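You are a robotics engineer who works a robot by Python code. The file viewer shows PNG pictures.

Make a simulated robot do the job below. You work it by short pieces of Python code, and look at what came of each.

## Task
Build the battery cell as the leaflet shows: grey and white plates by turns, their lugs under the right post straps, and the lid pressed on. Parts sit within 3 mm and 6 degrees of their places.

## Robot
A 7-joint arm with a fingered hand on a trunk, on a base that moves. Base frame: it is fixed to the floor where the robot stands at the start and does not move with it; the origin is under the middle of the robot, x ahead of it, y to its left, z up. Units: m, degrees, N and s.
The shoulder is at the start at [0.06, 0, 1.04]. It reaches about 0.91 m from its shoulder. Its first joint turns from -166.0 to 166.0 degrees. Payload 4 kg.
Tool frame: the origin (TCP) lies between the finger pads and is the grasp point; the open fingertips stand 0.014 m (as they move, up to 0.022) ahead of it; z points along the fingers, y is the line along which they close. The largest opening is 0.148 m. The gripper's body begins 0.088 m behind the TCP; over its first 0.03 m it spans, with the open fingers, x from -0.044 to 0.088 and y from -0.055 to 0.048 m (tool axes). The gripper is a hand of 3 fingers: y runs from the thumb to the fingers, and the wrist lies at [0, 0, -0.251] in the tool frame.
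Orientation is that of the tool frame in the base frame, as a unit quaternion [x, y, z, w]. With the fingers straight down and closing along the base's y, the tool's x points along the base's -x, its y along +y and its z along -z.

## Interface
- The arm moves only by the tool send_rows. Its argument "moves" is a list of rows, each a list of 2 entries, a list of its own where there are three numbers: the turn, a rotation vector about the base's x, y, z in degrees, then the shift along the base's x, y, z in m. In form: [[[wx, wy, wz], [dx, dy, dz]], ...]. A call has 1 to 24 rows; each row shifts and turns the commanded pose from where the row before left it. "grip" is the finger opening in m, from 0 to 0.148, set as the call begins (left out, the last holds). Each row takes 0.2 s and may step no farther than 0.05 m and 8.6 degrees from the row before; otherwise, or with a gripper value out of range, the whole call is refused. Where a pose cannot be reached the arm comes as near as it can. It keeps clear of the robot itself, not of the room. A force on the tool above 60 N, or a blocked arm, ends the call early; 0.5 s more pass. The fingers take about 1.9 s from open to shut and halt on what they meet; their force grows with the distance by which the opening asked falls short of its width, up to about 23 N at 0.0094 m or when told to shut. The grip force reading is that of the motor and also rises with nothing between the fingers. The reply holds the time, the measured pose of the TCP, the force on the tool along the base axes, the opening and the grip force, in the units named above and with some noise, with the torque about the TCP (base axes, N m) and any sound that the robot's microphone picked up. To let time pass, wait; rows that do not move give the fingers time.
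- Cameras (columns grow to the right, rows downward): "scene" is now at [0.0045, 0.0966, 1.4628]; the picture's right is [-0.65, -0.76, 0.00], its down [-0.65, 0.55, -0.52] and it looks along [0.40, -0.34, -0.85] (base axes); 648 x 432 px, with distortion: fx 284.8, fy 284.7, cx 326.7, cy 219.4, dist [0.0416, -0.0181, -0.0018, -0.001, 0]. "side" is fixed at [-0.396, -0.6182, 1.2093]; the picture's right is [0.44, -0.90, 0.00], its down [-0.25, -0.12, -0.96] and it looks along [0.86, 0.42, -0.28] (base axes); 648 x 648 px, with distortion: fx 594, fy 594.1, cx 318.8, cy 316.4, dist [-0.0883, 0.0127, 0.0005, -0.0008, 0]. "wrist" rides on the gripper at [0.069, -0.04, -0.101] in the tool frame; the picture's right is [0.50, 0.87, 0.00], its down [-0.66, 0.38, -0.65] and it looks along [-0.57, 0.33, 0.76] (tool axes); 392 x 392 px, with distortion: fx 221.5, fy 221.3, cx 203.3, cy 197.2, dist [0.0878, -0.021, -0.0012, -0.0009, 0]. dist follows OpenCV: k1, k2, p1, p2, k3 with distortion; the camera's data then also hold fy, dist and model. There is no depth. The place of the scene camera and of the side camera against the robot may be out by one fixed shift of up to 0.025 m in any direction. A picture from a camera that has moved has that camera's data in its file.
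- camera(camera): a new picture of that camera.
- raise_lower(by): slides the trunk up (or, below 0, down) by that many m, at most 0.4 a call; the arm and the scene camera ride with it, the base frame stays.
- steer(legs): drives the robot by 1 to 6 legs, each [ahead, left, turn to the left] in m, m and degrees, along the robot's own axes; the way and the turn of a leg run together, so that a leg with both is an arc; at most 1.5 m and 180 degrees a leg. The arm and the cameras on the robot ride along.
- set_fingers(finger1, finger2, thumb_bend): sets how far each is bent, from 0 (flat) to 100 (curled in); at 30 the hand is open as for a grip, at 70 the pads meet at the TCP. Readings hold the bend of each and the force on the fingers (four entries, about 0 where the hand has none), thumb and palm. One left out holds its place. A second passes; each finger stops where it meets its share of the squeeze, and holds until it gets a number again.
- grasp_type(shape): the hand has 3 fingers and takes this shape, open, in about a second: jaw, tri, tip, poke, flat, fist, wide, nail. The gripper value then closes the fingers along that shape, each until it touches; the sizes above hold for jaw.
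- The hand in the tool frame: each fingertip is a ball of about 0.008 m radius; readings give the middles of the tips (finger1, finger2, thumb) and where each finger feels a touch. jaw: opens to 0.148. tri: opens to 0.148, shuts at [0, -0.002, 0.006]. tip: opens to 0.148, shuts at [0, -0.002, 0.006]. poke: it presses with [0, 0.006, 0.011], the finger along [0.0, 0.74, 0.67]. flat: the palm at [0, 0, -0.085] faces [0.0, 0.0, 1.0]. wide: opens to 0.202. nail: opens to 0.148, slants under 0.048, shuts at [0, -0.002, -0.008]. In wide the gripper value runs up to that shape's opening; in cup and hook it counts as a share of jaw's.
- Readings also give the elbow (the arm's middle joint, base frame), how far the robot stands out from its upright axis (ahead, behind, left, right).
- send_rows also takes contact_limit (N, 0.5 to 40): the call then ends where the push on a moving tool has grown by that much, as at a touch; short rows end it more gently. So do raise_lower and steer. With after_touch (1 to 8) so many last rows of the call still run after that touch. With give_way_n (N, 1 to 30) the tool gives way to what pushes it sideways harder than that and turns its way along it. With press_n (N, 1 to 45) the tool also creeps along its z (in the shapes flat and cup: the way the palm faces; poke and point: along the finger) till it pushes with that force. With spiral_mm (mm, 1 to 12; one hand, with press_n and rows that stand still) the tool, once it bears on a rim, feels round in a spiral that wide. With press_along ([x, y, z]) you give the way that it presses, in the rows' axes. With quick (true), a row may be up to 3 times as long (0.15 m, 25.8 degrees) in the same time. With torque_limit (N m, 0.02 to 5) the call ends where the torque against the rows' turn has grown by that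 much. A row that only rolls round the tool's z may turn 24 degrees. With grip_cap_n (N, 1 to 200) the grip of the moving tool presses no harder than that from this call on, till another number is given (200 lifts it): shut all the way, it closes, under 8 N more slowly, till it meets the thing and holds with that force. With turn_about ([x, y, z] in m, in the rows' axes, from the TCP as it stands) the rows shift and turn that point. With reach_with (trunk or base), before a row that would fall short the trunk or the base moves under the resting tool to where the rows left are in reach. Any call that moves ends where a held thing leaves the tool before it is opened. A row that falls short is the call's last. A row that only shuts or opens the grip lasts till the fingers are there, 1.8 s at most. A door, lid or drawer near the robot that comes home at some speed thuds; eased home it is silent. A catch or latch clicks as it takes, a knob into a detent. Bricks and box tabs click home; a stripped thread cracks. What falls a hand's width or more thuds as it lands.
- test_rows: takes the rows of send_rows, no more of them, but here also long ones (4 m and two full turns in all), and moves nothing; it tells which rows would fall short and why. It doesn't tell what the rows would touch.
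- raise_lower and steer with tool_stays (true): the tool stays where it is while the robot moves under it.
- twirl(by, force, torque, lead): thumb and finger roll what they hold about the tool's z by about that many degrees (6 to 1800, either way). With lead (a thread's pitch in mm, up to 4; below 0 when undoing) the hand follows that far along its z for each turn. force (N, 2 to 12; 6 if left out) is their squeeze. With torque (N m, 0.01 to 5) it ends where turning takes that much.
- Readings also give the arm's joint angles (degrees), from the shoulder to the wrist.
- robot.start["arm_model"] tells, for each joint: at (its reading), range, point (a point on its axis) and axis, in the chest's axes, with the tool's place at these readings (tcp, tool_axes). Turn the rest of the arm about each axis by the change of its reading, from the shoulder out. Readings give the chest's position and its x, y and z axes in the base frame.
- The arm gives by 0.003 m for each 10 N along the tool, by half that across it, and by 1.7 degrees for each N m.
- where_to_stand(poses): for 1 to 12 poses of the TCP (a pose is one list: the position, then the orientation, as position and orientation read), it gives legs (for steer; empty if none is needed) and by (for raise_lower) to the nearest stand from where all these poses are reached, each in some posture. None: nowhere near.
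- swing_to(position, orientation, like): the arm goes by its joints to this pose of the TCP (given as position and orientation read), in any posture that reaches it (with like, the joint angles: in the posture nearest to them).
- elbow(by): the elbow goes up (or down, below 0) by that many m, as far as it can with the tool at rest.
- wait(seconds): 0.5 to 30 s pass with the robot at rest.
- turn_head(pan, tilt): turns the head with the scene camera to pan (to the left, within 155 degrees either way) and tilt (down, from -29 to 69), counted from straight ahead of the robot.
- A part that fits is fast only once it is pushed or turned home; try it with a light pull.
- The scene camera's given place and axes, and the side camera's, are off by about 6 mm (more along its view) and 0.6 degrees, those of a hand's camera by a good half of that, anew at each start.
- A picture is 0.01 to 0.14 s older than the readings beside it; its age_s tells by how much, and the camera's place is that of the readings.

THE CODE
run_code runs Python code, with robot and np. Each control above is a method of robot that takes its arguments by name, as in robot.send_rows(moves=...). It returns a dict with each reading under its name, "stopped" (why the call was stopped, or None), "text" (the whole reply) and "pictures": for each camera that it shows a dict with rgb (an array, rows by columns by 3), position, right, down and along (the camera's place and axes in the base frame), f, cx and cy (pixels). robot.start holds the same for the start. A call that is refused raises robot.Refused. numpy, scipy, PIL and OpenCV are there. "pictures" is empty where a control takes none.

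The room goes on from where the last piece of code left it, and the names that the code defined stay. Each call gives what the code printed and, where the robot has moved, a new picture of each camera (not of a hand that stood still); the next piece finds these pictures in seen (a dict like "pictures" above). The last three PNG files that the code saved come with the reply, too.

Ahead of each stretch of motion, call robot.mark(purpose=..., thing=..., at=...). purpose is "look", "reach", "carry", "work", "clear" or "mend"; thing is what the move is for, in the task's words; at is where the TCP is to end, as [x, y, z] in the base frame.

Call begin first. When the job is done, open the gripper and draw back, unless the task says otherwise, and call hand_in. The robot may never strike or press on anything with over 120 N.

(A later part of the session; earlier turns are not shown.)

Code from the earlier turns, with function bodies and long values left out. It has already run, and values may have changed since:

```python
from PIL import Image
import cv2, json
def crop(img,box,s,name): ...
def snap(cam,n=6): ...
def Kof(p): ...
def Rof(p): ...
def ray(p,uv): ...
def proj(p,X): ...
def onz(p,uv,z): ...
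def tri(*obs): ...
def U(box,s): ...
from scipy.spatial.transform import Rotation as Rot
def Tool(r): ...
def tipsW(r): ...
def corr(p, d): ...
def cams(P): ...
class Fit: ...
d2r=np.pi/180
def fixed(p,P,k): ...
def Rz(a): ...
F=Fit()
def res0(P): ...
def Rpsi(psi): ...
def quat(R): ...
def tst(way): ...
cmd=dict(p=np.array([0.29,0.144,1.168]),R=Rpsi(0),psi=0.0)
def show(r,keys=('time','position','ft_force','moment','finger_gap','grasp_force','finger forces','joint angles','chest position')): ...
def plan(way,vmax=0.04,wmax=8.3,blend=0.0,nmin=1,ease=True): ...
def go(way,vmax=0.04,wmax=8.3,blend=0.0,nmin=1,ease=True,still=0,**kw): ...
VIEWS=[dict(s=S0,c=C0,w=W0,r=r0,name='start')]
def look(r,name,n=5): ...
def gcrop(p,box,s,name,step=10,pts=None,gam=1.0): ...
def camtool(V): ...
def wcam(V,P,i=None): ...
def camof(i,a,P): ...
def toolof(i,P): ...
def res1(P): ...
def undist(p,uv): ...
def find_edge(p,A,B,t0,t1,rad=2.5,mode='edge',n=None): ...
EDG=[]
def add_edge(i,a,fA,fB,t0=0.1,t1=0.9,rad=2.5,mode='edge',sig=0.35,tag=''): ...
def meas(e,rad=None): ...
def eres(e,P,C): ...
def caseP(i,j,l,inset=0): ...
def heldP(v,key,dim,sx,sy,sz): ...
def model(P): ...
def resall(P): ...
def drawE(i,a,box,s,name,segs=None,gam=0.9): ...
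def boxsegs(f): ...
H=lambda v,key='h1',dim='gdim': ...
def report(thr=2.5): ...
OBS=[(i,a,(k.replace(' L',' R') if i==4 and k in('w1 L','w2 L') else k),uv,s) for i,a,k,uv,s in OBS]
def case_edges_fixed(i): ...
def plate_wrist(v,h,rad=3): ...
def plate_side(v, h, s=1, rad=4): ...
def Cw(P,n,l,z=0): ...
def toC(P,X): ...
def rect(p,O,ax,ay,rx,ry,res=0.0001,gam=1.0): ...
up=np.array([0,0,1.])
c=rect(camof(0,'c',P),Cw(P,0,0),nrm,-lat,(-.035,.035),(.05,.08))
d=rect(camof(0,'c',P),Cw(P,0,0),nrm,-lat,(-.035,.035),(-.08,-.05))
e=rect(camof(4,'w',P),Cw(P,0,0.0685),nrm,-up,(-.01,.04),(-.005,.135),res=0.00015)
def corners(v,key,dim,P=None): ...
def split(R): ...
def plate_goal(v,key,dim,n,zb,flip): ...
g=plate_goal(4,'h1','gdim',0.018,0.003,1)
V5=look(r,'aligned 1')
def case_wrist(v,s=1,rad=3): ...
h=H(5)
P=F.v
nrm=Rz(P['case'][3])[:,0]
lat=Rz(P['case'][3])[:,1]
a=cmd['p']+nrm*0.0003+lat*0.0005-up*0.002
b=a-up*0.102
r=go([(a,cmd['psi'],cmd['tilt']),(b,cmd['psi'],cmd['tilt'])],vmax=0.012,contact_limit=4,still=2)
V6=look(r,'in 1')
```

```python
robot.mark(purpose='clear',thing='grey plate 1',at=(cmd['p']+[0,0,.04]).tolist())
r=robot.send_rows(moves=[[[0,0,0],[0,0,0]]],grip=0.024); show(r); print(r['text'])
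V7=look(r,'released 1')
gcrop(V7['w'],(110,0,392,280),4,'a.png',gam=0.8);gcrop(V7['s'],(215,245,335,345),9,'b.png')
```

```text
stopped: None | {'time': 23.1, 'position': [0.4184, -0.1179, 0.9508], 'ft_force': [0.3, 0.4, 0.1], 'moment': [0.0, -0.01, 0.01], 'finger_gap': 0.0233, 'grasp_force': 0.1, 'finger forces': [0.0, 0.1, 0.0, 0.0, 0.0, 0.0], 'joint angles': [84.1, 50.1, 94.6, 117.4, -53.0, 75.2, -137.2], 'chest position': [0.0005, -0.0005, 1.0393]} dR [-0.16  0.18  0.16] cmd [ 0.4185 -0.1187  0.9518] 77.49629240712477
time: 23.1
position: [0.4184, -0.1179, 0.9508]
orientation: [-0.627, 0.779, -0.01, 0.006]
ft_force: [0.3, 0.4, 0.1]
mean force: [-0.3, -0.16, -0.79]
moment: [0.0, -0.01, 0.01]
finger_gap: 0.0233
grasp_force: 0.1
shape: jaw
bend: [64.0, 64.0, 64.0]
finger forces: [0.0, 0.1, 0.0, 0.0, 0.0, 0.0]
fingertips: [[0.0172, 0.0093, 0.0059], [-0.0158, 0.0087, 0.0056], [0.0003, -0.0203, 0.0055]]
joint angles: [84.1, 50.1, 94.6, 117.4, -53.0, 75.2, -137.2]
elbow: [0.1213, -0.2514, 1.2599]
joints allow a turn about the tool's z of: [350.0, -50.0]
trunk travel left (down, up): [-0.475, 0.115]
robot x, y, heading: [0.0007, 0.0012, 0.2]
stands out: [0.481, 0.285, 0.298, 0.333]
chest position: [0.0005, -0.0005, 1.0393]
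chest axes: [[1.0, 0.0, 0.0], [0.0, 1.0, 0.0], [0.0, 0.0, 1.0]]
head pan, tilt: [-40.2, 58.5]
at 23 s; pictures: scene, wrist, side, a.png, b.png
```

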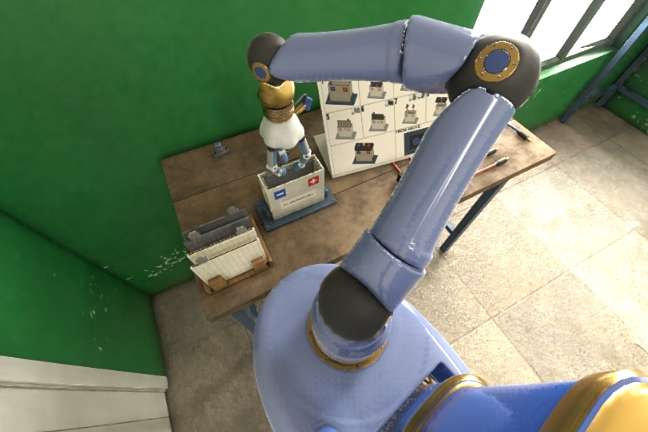

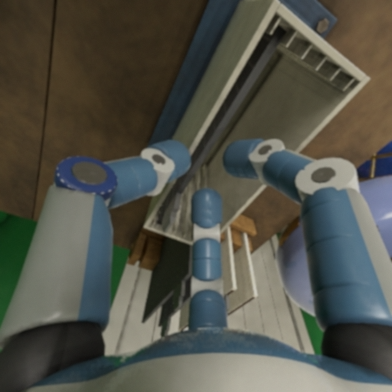

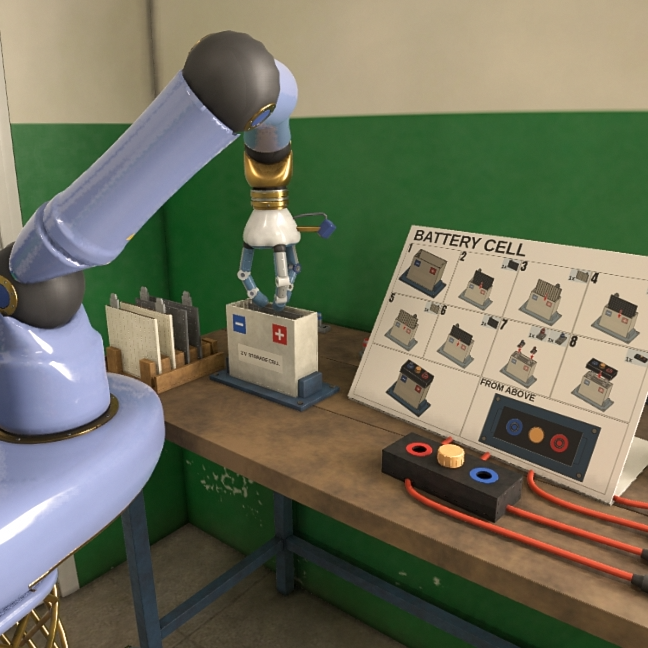

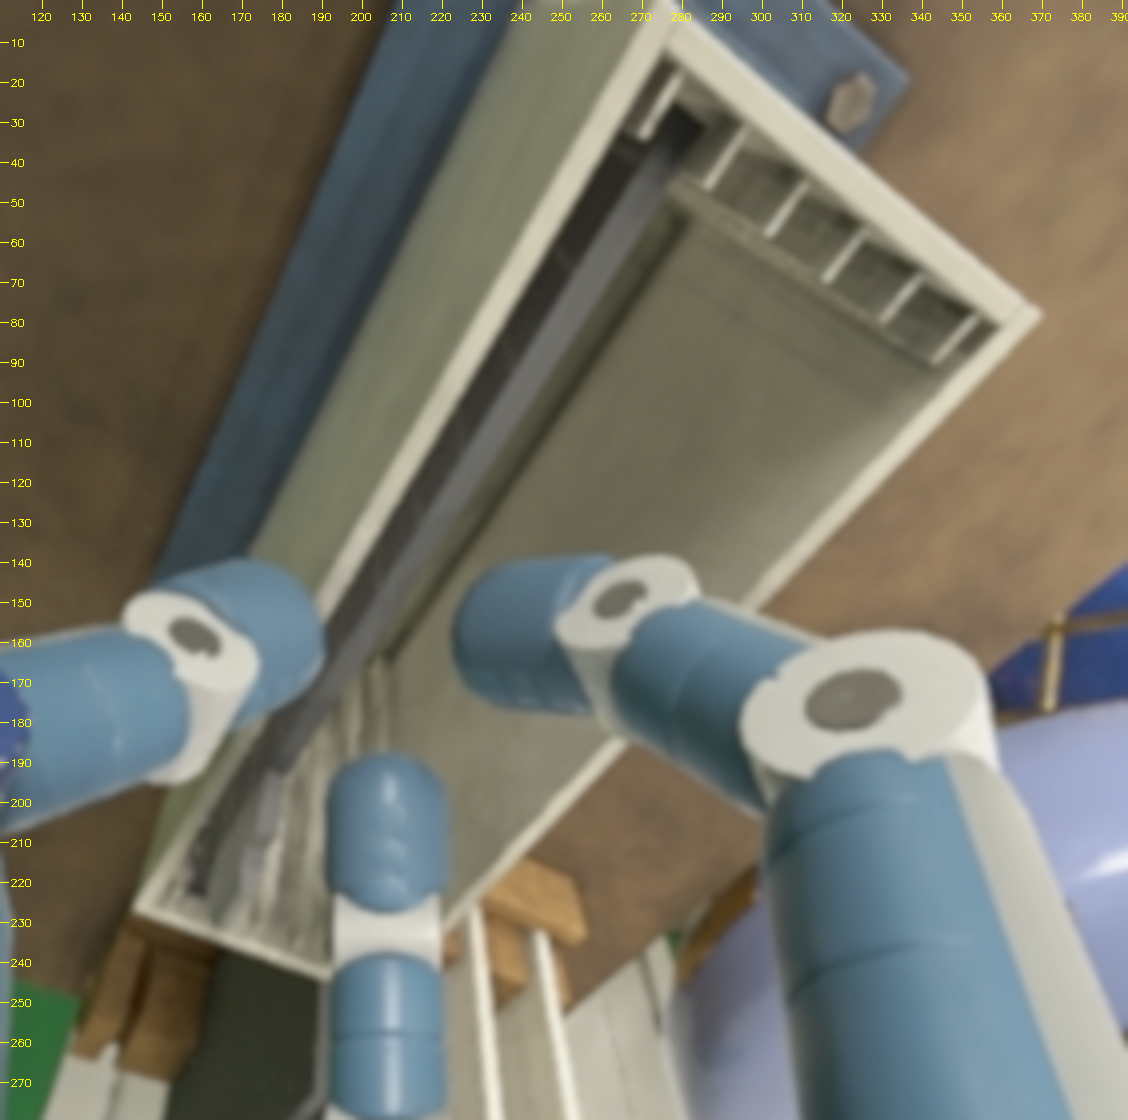

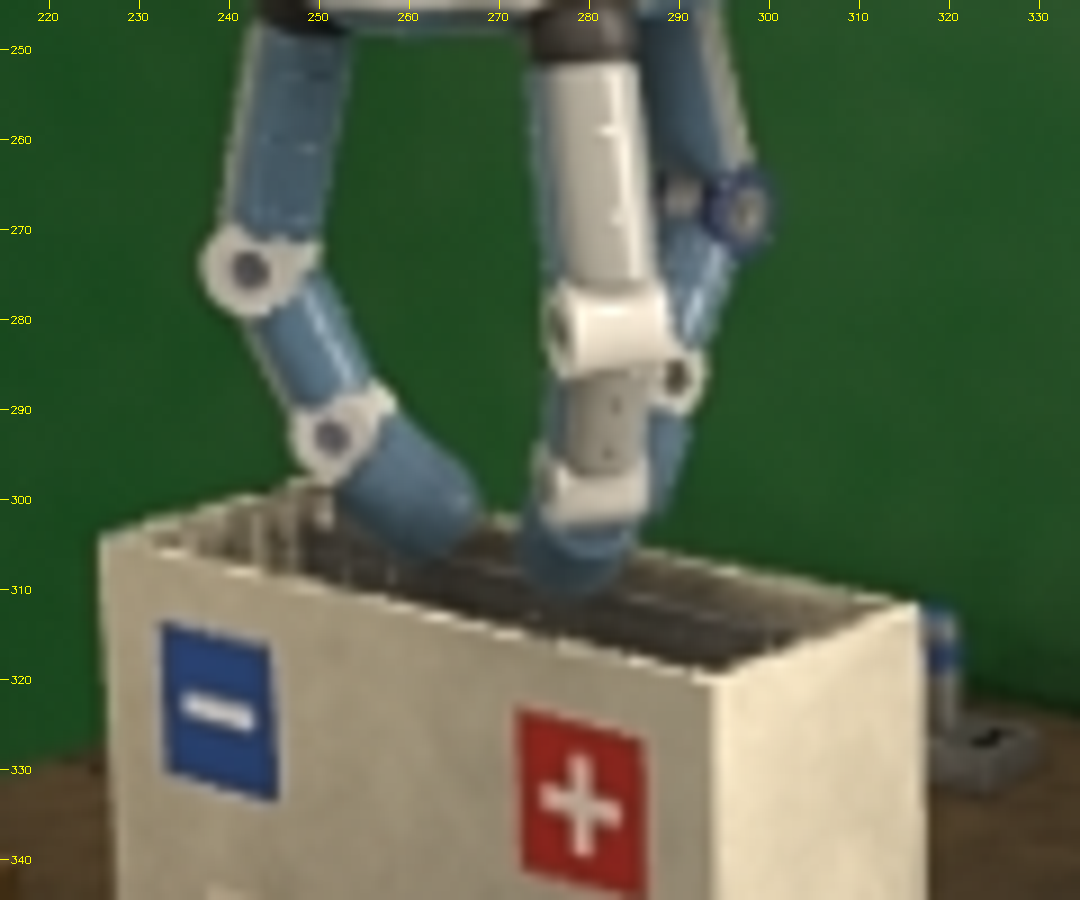

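```python
for i in (6,7): F.add('e%d'%i,np.zeros(6),[.0008]*3+[.1*d2r]*3)
add_edge(7,'w',caseP(1,1,0,.5),caseP(1,-1,0,.5),.58,.95,mode='ridge',tag='rim',rad=4)
add_edge(7,'w',caseP(1,1,0),caseP(1,-1,0),.58,.95,tag='rim o',rad=2.5)
add_edge(7,'w',caseP(1,1,1),caseP(1,-1,1),.15,.8,tag='bot',rad=3)
add_edge(7,'w',caseP(1,-1,0),caseP(-1,-1,0),.1,.9,tag='near top',rad=3)
add_edge(7,'w',caseP(1,-1,0,1),caseP(-1,-1,0,1),.15,.85,tag='near top i',rad=3)
add_edge(7,'w',caseP(-1,1,0),caseP(-1,-1,0),.65,.97,tag='front o',rad=3)
add_edge(7,'w',caseP(1,1,0),caseP(-1,1,0),.05,.55,tag='far top',rad=3)
u=U((110,0),4); OBS.append((7,'w','screw FR',u(851,101),.6))
print(F.solve(resall))
for e in EDG:
    if e['i']==7: meas(e,1.5)
print(F.solve(resall));report()
for k in ['w','case','cdim','wall','rack','gdim','e7']: print(k,F.v[k],F.sd[k])
P=F.v; nrm=Rz(P['case'][3])[:,0]; lat=Rz(P['case'][3])[:,1]
Image.fromarray(rect(camof(7,'w',P),Cw(P,0,0,-0.002),nrm,-lat,(-.035,.035),(.04,.08))).save('a.png')
# lug geometry from the side camera and the wrist picture at the grip
rk=P['rack'];Rr=Rz(rk[3])
Image.fromarray(rect(camof(2,'w',P),rk[:3]+Rr[:,0]*(P['px'][3]+0.002),-Rr[:,1],-up,(0.01,.08),(-.035,.01))).save('b.png')
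M=model(P); print({k:(M[k+' L']+M[k+' R'])/2 for k in ['w1','w2','g1','g2']})
```

```text
97.54888512217678
97.71894382194205
edge 5 c right [ 0.3 -0.6 -1.   0.2]
edge 7 w rim [0.8 0.8 0.9 1.  1.  1.1 1.1 1.1 1.2 1.2 1.3 1.2]
edge 7 w rim o [-0.7 -0.7 -0.7 -0.7 -0.7 -0.8 -0.8 -0.8 -0.9 -1.  -0.9 -0.9]
w [-0.0024  0.0038  0.002   0.0007  0.0026  0.0027] [0.0005 0.0005 0.001  0.0016 0.002  0.0021]
case [ 0.4051 -0.1173  0.9362 -0.2125] [0.0006 0.0008 0.0009 0.0028]
cdim [0.0565 0.1515 0.1268] [0.0002 0.0005 0.0005]
wall [0.0031] [0.0001]
rack [ 0.3803  0.0973  0.9247 -0.2078] [0.0023 0.0009 0.0008 0.0033]
gdim [0.1437 0.004  0.1177] [0.0005 0.0001 0.0005]
e7 [-0.0001  0.0003  0.0004  0.0002  0.0009 -0.001 ] [0.0005 0.0005 0.0006 0.0016 0.0015 0.0016]
{'w1': array([0.3213, 0.1099, 0.9247]), 'w2': array([0.3508, 0.1035, 0.9247]), 'g1': array([0.3826, 0.0972, 0.9247]), 'g2': array([0.4064, 0.0918, 0.9247])}
at 23 s; pictures: a.png, b.png
```

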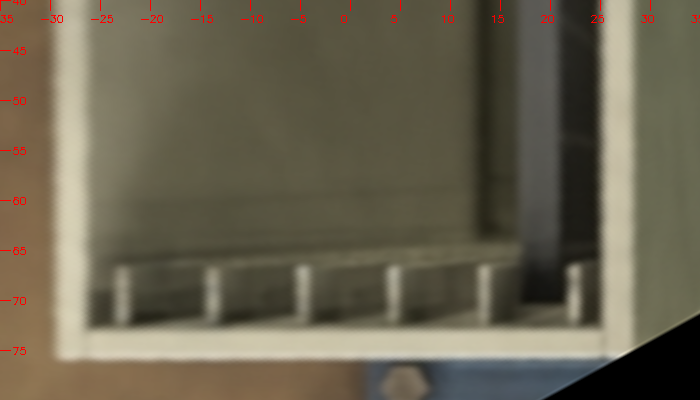

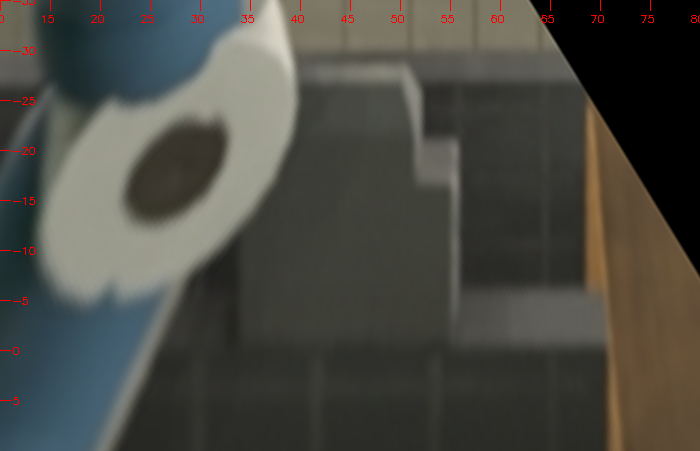

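```python
EDG[:]=[e for e in EDG if not(e['i']==7 and e['tag']=='rim')]
F.solve(resall); P=F.v; M=model(P); rn=Rz(P['rack'][3])[:,0]; rl=Rz(P['rack'][3])[:,1]
c=(M['w1 L']+M['w1 R'])/2+rn*0.005+rl*0.006
psi=np.degrees(P['rack'][3])-90
robot.mark(purpose='reach',thing='white plate 1',at=c.tolist())
r=go([(cmd['p']+[0,0,.055],cmd['psi']),(c+[0,0,.08],psi+15),(c+[0,0,.035],psi)],vmax=0.025,blend=1.2,still=1)
V8=look(r,'hover w1'); F.add('e8',np.zeros(6),[.0008]*3+[.1*d2r]*3)
mp=np.array([M[k] for k in M])
gcrop(V8['w'],(110,0,392,280),4,'a.png',gam=0.9,pts=proj(camof(8,'w',F.v),mp))
```

```text
stopped: None | {'time': 29.4, 'position': [0.3265, 0.1148, 0.9587], 'ft_force': [-0.3, 0.2, 0.2], 'moment': [-0.01, 0.03, -0.02], 'finger_gap': 0.0237, 'grasp_force': 0.0, 'finger forces': [0.1, 0.1, 0.0, 0.0, 0.0, 0.0], 'joint angles': [99.1, 7.3, 125.7, 131.7, -7.5, 52.8, 43.4], 'chest position': [-0.0002, 0.0011, 1.0402]} dR [-0.07  0.09 -0.12] cmd [0.3274 0.1147 0.9596] -101.90027753354272
at 29 s; pictures: scene, wrist, side, a.png
```

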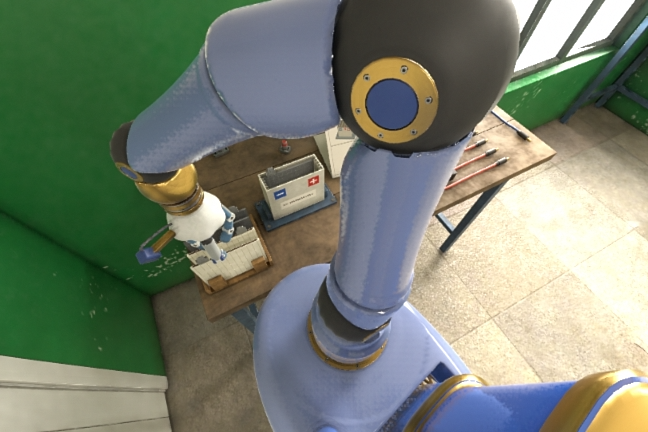

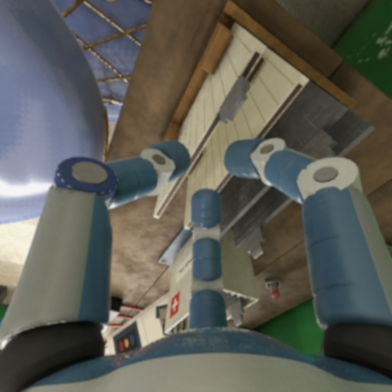

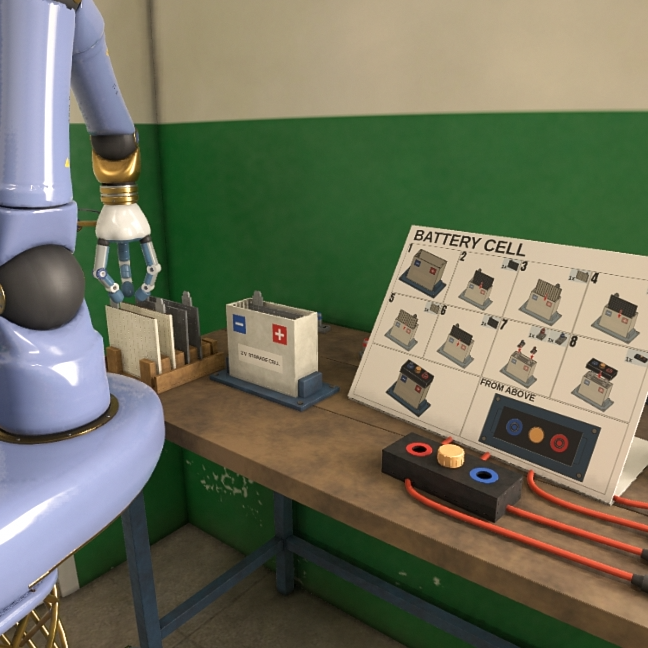

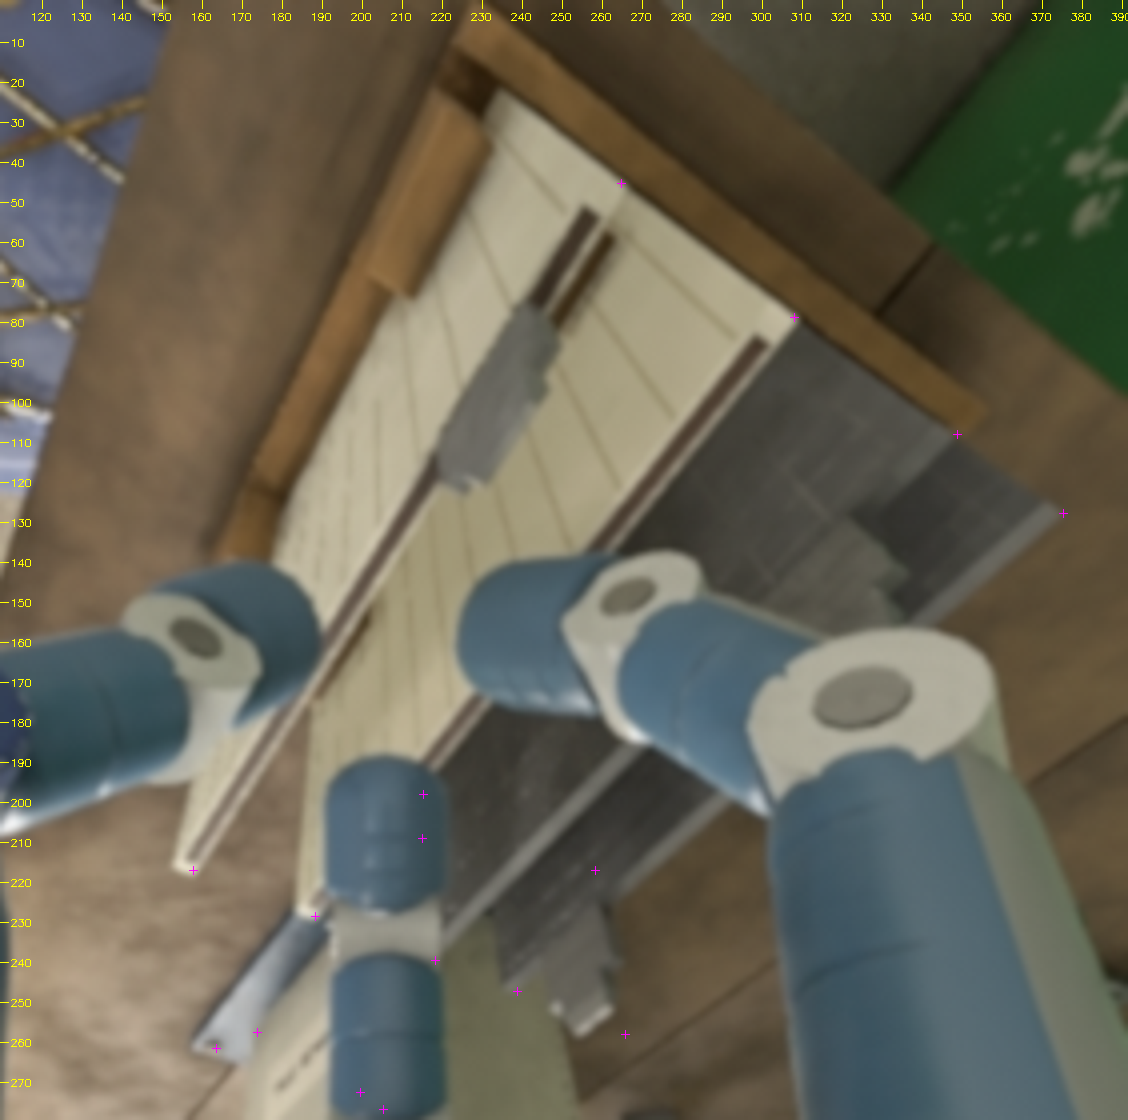

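```python
u=U((110,0),4)
OBS+=[(8,'w','w1 L',u(610,177),1.0),(8,'w','w1 R',u(184,871),.6),(8,'w','w2 L',u(789,313),.6),(8,'w','w2 R',u(306,916),.6),(8,'w','g2 L',u(1053,508),.8),(8,'w','g2 R',u(507,988),.8),(8,'w','screw FR',u(211,1047),.6)]
print(F.solve(resall));report()
P=F.v;M=model(P);p,R=toolof(8,P)
for k in ['w1','w2']: print(k,R.T@(M[k+' L']-p),R.T@(M[k+' R']-p))
print(P['e8'],P['w'],P['px'],P['rack'],P['case'])
c=R.T@((M['w1 L']+M['w1 R'])/2-p)
d=R@(c-np.array([-0.006,-0.0045,-0.0005])); print(d)
tgt=cmd['p']+d
r=go([(tgt,cmd['psi'])],vmax=0.012,contact_limit=5)
if not r['stopped']:
    r=robot.send_rows(moves=[[[0,0,0],[0,0,0]]]*2,grip=0.0); show(r)
V9=look(r,'grip w1')
gcrop(V9['w'],(110,0,392,280),4,'a.png',gam=0.9)
```

```text
79.62072875345004
edge 5 c right [ 0.3 -0.6 -1.1  0.2]
w1 [ 0.0649 -0.0055  0.0337] [-0.077  -0.0054  0.034 ]
w2 [0.0649 0.0248 0.0337] [-0.077   0.0249  0.0339]
[ 0.0008 -0.     -0.0003 -0.0002 -0.0006  0.0009] [-0.002   0.0038  0.0021  0.0009  0.0024  0.0023] [-0.0604 -0.0301  0.0023  0.0265  0.0616] [ 0.3798  0.0974  0.9246 -0.2082] [ 0.4047 -0.1174  0.9362 -0.2122]
[-0.0009  0.0001 -0.0343]
stopped: None | {'time': 31.2, 'position': [0.3237, 0.1159, 0.9246], 'ft_force': [-0.7, 0.3, 0.4], 'moment': [0.02, 0.02, -0.02], 'finger_gap': 0.0237, 'grasp_force': 0.1, 'finger forces': [0.0, 0.1, 0.0, 0.0, 0.1, 0.1], 'joint angles': [97.6, 1.1, 121.8, 135.2, -1.4, 45.4, 37.1], 'chest position': [-0.0003, 0.0008, 1.0402]} dR [ 0.    0.   -0.03] cmd [0.3265 0.1148 0.9253] -101.90027753354272
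stopped: None | {'time': 32.7, 'position': [0.3242, 0.1161, 0.9229], 'ft_force': [-0.4, 0.2, -0.2], 'moment': [0.0, 0.01, -0.01], 'finger_gap': 0.004, 'grasp_force': 23.3, 'finger forces': [0.1, 0.1, 0.0, 0.0, 18.0, 0.1], 'joint angles': [97.7, 1.0, 121.7, 135.3, -1.3, 45.3, 37.0], 'chest position': [-0.0002, 0.0009, 1.0401]} dR [ 0.    0.   -0.03] cmd [0.3265 0.1148 0.9253] -101.90027753354272
touch [None, None, [0.0004, -0.0064, 0.0056]]
at 33 s; pictures: scene, wrist, side, a.png
```

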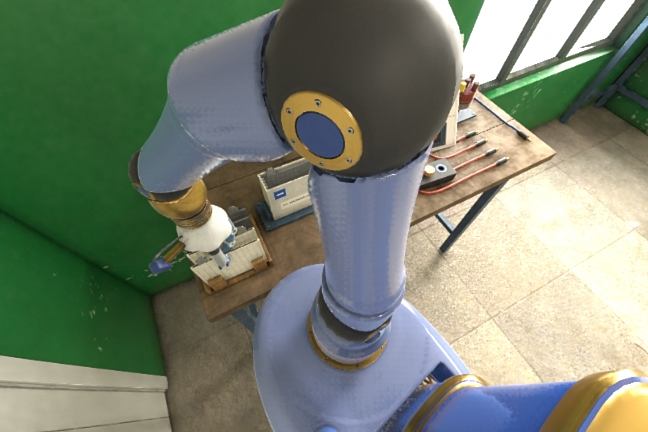

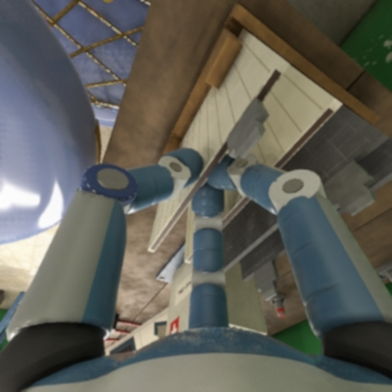

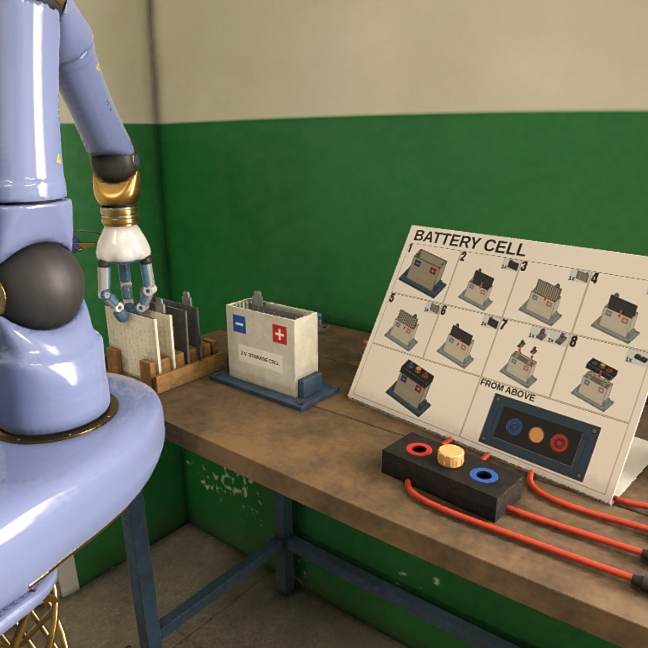

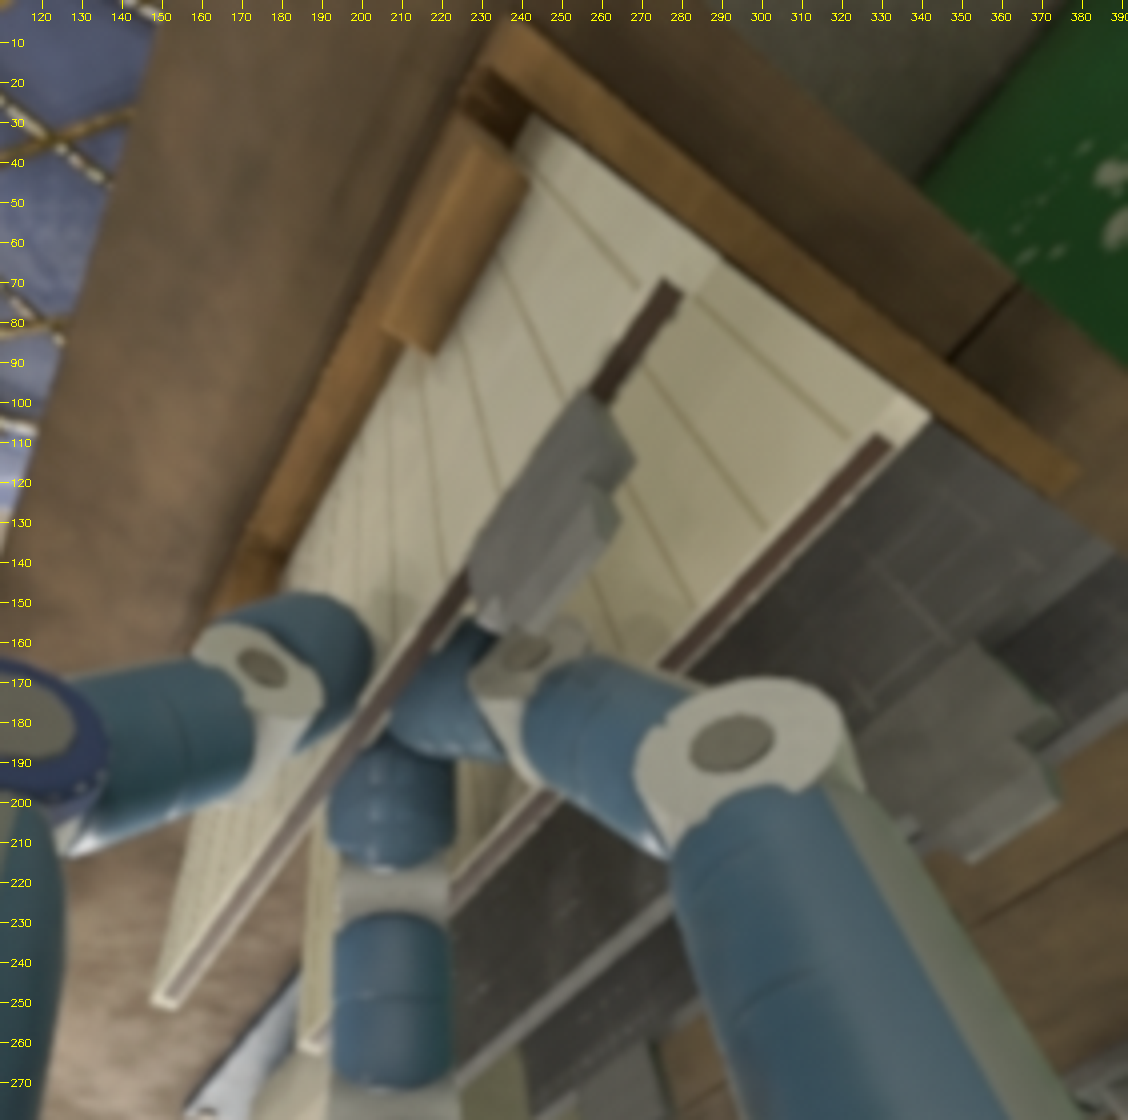

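```python
P=F.v; nrm=Rz(P['case'][3])[:,0]; lat=Rz(P['case'][3])[:,1]; cyaw=np.degrees(P['case'][3])
tgt=Cw(P,0.009-0.005,-0.006,0.024+0.118)
robot.mark(purpose='carry',thing='white plate 1',at=Cw(P,0.004,-0.006,0.015).tolist())
top=cmd['p']+[0,0,0.165]
r=go([(top,cmd['psi']),(np.r_[tgt[:2],top[2]],cyaw+85),(tgt,cyaw+90)],vmax=0.022,blend=1.0,still=2)
V10=look(r,'hover slot2')
for i in (9,10): F.add('e%d'%i,np.zeros(6),[.0008]*3+[.1*d2r]*3)
F.add('wdim',[0.143,0.006,0.1177],[.001,.0005,.001]); F.add('h2',[-0.006,-0.005,-0.001,0,0,0],[.003,.001,.003,.03,.03,.03])
S=boxsegs(caseP)+boxsegs(H(10,'h2','wdim'))
drawE(10,'w',(140,0,320,180),6,'a.png',S);drawE(10,'s',(215,195,345,335),7,'b.png',S)
```

```text
stopped: None | {'time': 40.1, 'position': [0.4059, -0.1246, 1.077], 'ft_force': [-0.3, 0.8, -3.4], 'moment': [0.01, 0.04, 0.04], 'finger_gap': 0.0041, 'grasp_force': 23.1, 'finger forces': [0.0, 0.1, 0.0, 0.0, 21.4, 0.0], 'joint angles': [83.5, 55.1, 113.5, 103.5, -50.1, 100.6, -136.5], 'chest position': [0.0005, 0.0001, 1.0403]} dR [-0.09 -0.07 -0.09] cmd [ 0.4073 -0.1241  1.0782] 77.84054751001287
touch [None, None, [-0.0001, -0.0061, 0.0065]]
at 40 s; pictures: scene, wrist, side, a.png, b.png
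```

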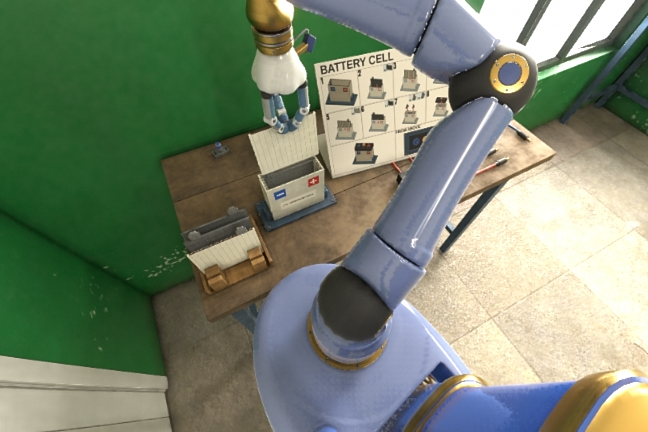

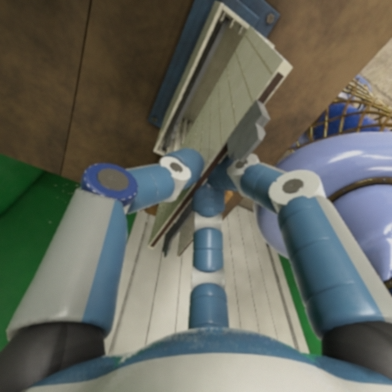

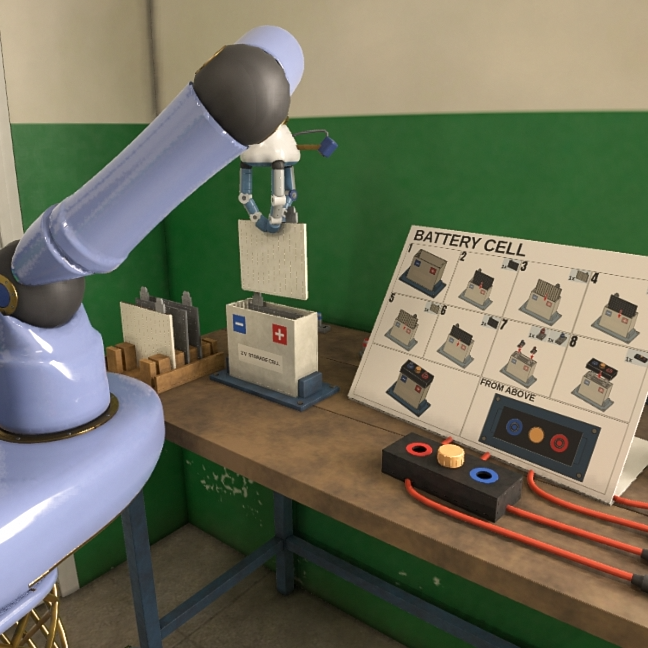

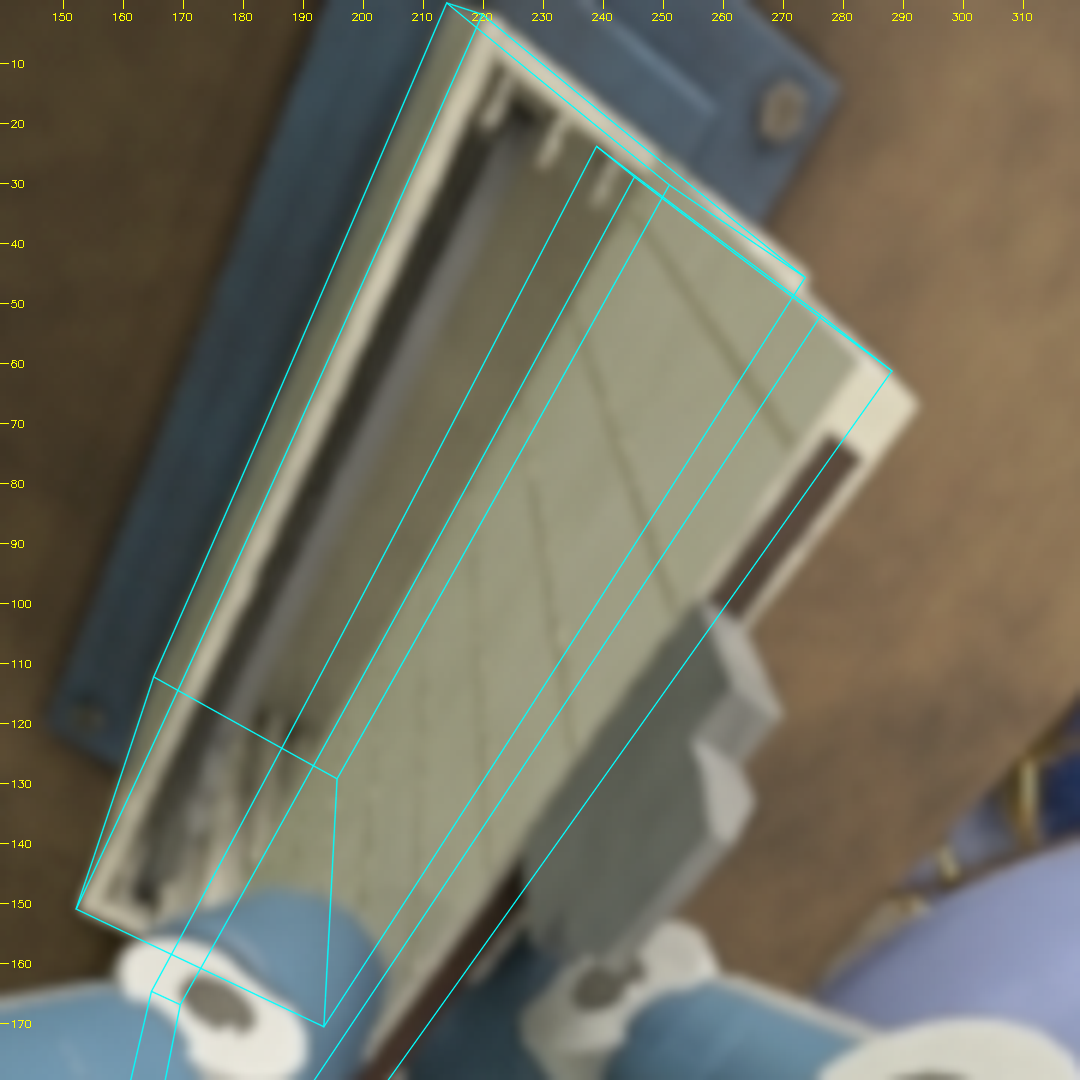

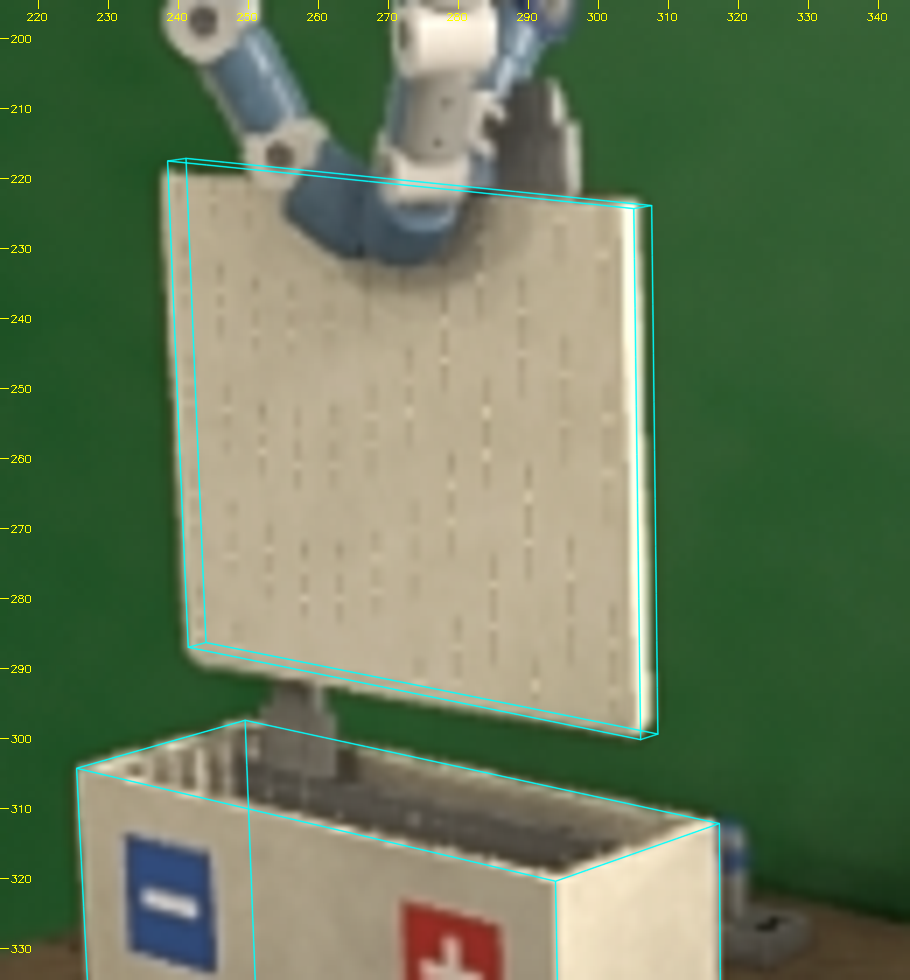

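```python
F.v['h2']=np.array([-0.007,-0.0042,-0.001,-0.01,0.015,0.04])
h=H(10,'h2','wdim')
def plate_wrist_lugnear(v,h,rad=3):
    add_edge(v,'w',h(1,-1,0),h(-1,-1,0),.005,.09,tag='top thumb',rad=rad);add_edge(v,'w',h(1,1,0),h(-1,1,0),.005,.09,tag='top fing',rad=rad)
    add_edge(v,'w',h(1,-1,0),h(1,1,0),.1,.9,tag='near top',rad=rad);add_edge(v,'w',h(1,-1,1),h(-1,-1,1),.08,.7,tag='bottom',rad=rad)
PT=[]
_resall=resall
def resall(P):
    r=[_resall(P)]
    for i,a,f,uv,s in PT: r.append((proj(camof(i,a,P),f(P))[0]-uv)/s)
    return np.concatenate(r)
u=U((140,0),6)
PT+=[(10,'w',h(1,-1,0),u(868,353),.6),(10,'w',h(1,1,0),u(921,404),.6)]
add_edge(10,'w',h(1,-1,1),h(-1,-1,1),.08,.7,tag='bottom',rad=5)
plate_side(10,h,1,3);case_wrist(10);add_edge(10,'w',caseP(1,1,0),caseP(-1,1,0),.03,.18,tag='far top')
add_edge(10,'c',h(-1,-1,0),h(-1,-1,1),tag='left');add_edge(10,'c',h(1,1,0),h(1,1,1),tag='right');add_edge(10,'c',h(-1,1,1),h(1,1,1),.35,.95,tag='bottom')
OBS.append((10,'w','screw FR',u(783,112),.5));OBS.append((10,'w','screw BL',u(89,718),.5))
print(F.solve(resall))
for e in EDG:
    if e['i']==10: meas(e,1.5)
print(F.solve(resall));report();print(F.v['h2'],F.sd['h2'],F.v['wdim'],F.v['e10']);corners(10,'h2','wdim')
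S=boxsegs(h)
drawE(10,'w',(135,0,320,260),4.4,'a.png',S);drawE(10,'s',(215,195,345,335),7,'b.png');drawE(10,'c',(235,100,345,200),8,'c.png')
```

```text
102.26180396605417
90.03548852749276
edge 5 c right [ 0.2 -0.7 -1.1  0.1]
[-0.0065 -0.0032 -0.0003 -0.0276  0.0294  0.0142] [0.0005 0.0005 0.0009 0.0035 0.0048 0.0047] [0.1438 0.0051 0.1169] [ 0.0008  0.0004 -0.0006 -0.0003  0.0001  0.0005]
top [array([  7.7,  72.4, 138.1]), array([  5.6, -71.4, 142.6])]
bottom [array([ 4.6, 68.8, 21.3]), array([  2.5, -75. ,  25.7])]
at 40 s; pictures: a.png, b.png, c.png
```

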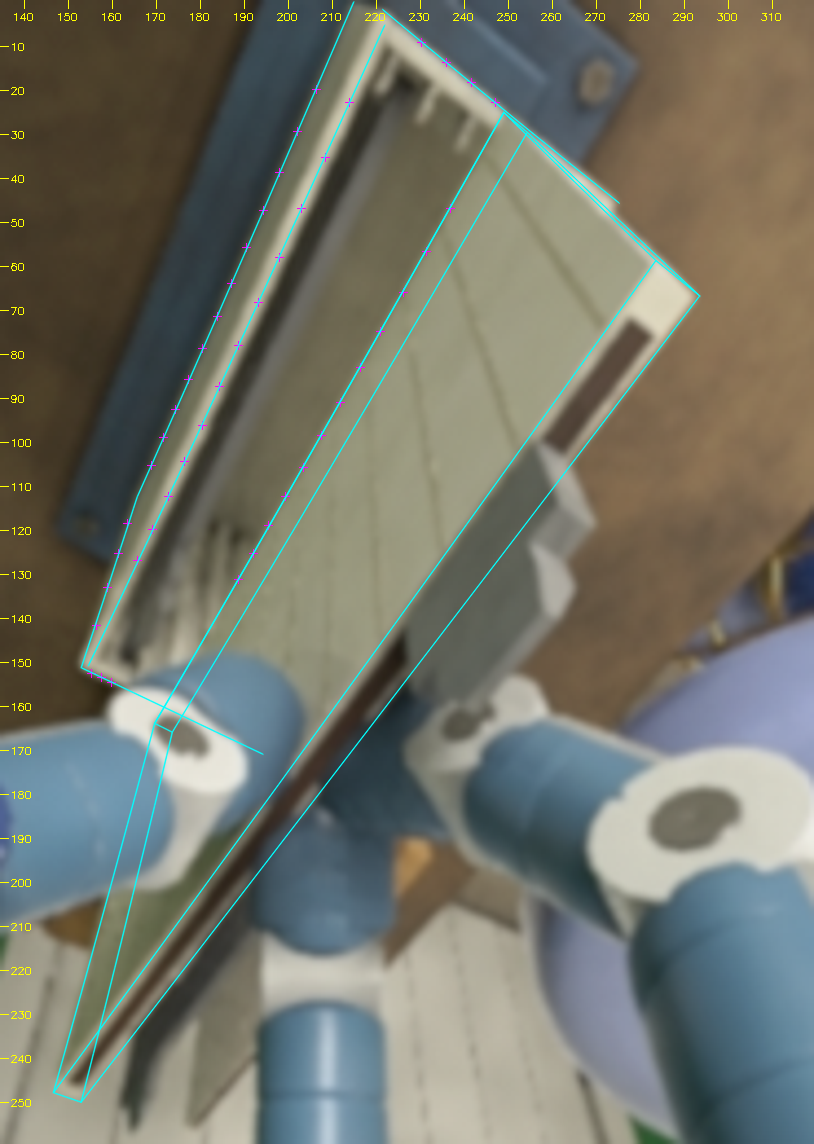

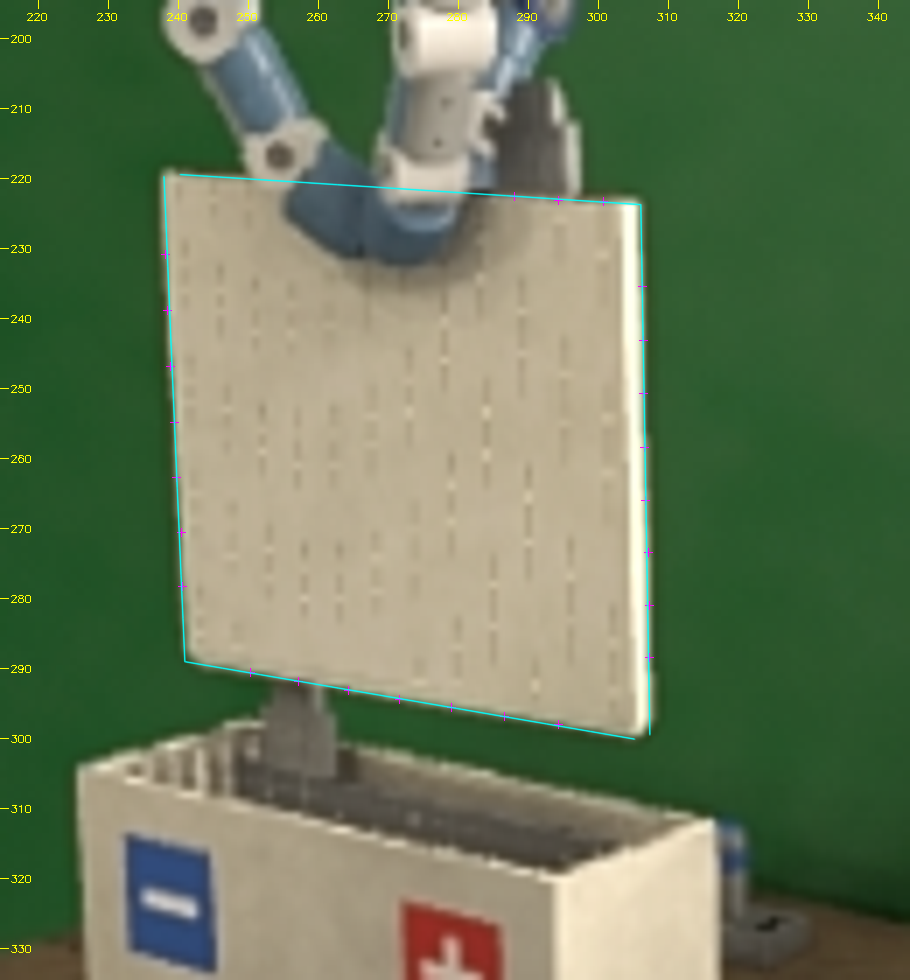

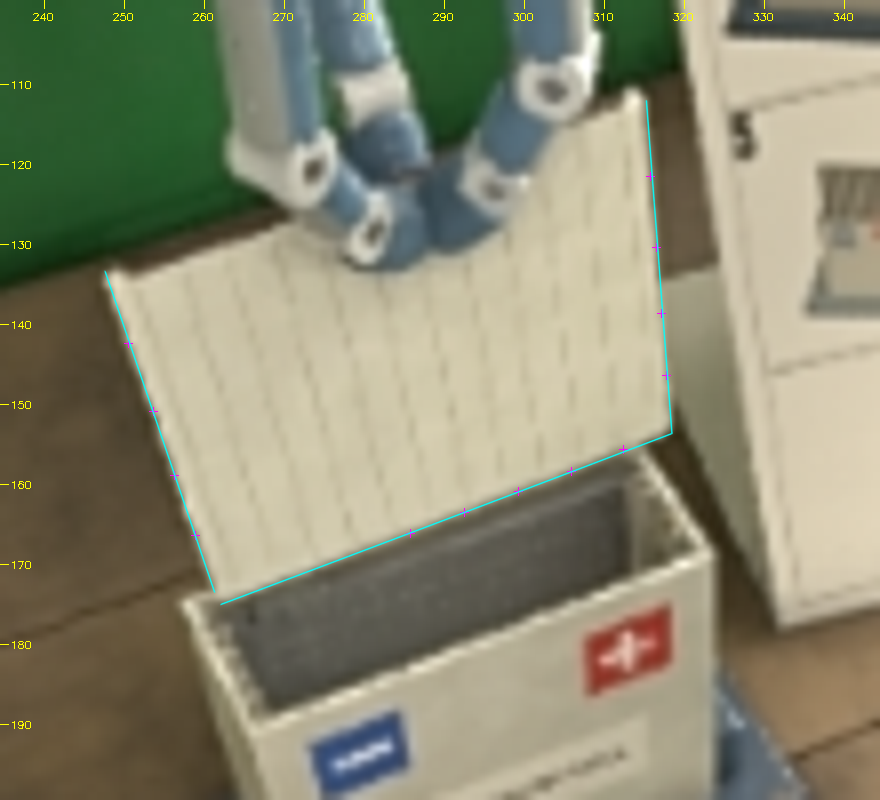

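```python
g=plate_goal(10,'h2','wdim',0.009,0.003,1); print(g)
r=go([g],nmin=4,still=2)
V11=look(r,'aligned 2'); v=len(VIEWS)-1; F.add('e%d'%v,np.zeros(6),[.0008]*3+[.1*d2r]*3)
F.add('h2b',F.v['h2'],[.001,.001,.001,.02,.02,.02]); h=H(v,'h2b','wdim')
def plate_scene(v,h,s=1,rad=2):
    add_edge(v,'c',h(-s,-s,0),h(-s,-s,1),.1,.8,tag='left',rad=rad);add_edge(v,'c',h(s,s,0),h(s,s,1),.1,.8,tag='right',rad=rad);add_edge(v,'c',h(-s,s,1),h(s,s,1),.1,.9,tag='bottom',rad=rad)
def case_wrist(v,s=1,rad=3,near=(.1,.3)):
    add_edge(v,'w',caseP(s,s,0,.5),caseP(s,-s,0,.5),.2,.95,mode='ridge',tag='rim',rad=rad);add_edge(v,'w',caseP(s,s,1),caseP(s,-s,1),.05,.9,tag='bot',rad=rad);add_edge(v,'w',caseP(s,s,0),caseP(s,s,1),.1,.9,tag='far v',rad=rad)
    add_edge(v,'w',caseP(s,-s,0),caseP(-s,-s,0),*near,tag='near top',rad=rad)
plate_wrist_lugnear(v,h,2.5);plate_side(v,h,1,2.5);case_wrist(v);plate_scene(v,h)
def refit(v,free=None):
    c=F.solve(resall,free)
    for e in EDG:
        if e['i']==v: meas(e,1.5)
    print('cost',c,F.solve(resall,free));report()
refit(v);print(F.v['h2b'],F.v['h2'],F.v['e%d'%v]);corners(v,'h2b','wdim')
drawE(v,'w',(135,0,320,185),6,'a.png');drawE(v,'s',(215,205,345,335),7,'b.png')
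```

```text
(array([ 0.4097, -0.1251,  1.0575]), np.float64(78.70350170091707), array([ 1.4293, -1.8264, -0.    ]))
stopped: None | {'time': 41.5, 'position': [0.4088, -0.124, 1.0574], 'ft_force': [0.4, 0.6, -3.0], 'moment': [0.01, 0.05, -0.01], 'finger_gap': 0.0041, 'grasp_force': 23.1, 'finger forces': [0.0, 0.0, 0.0, 0.0, 21.4, 0.0], 'joint angles': [85.1, 57.8, 113.3, 106.9, -51.6, 97.1, -136.8], 'chest position': [0.0004, 0.0001, 1.0403]} dR [ 0.09 -0.03  0.1 ] cmd [ 0.4097 -0.1251  1.0575] 78.70350170091707
touch [None, None, [0.0002, -0.0062, 0.006]]
cost 114.39661003219572 111.7655536557366
edge 5 c right [ 0.2 -0.7 -1.1  0.2]
edge 11 w top fing [-1.9  0.6  0.6  0.6]
edge 11 w far v [ 0.4  1.3 -0.4 -0.3 -0.2]
[-0.0065 -0.0032  0.0003 -0.0282  0.0326  0.0117] [-0.0066 -0.0031 -0.0004 -0.0243  0.0309  0.0112] [-0.0005 -0.0001  0.0001  0.0002  0.0008  0.    ]
top [array([  7.6,  73. , 120.9]), array([  8.3, -71.1, 120.9])]
bottom [array([ 7.3, 73. ,  4. ]), array([  8. , -71.1,   4. ])]
at 42 s; pictures: scene, wrist, side, a.png, b.png
```

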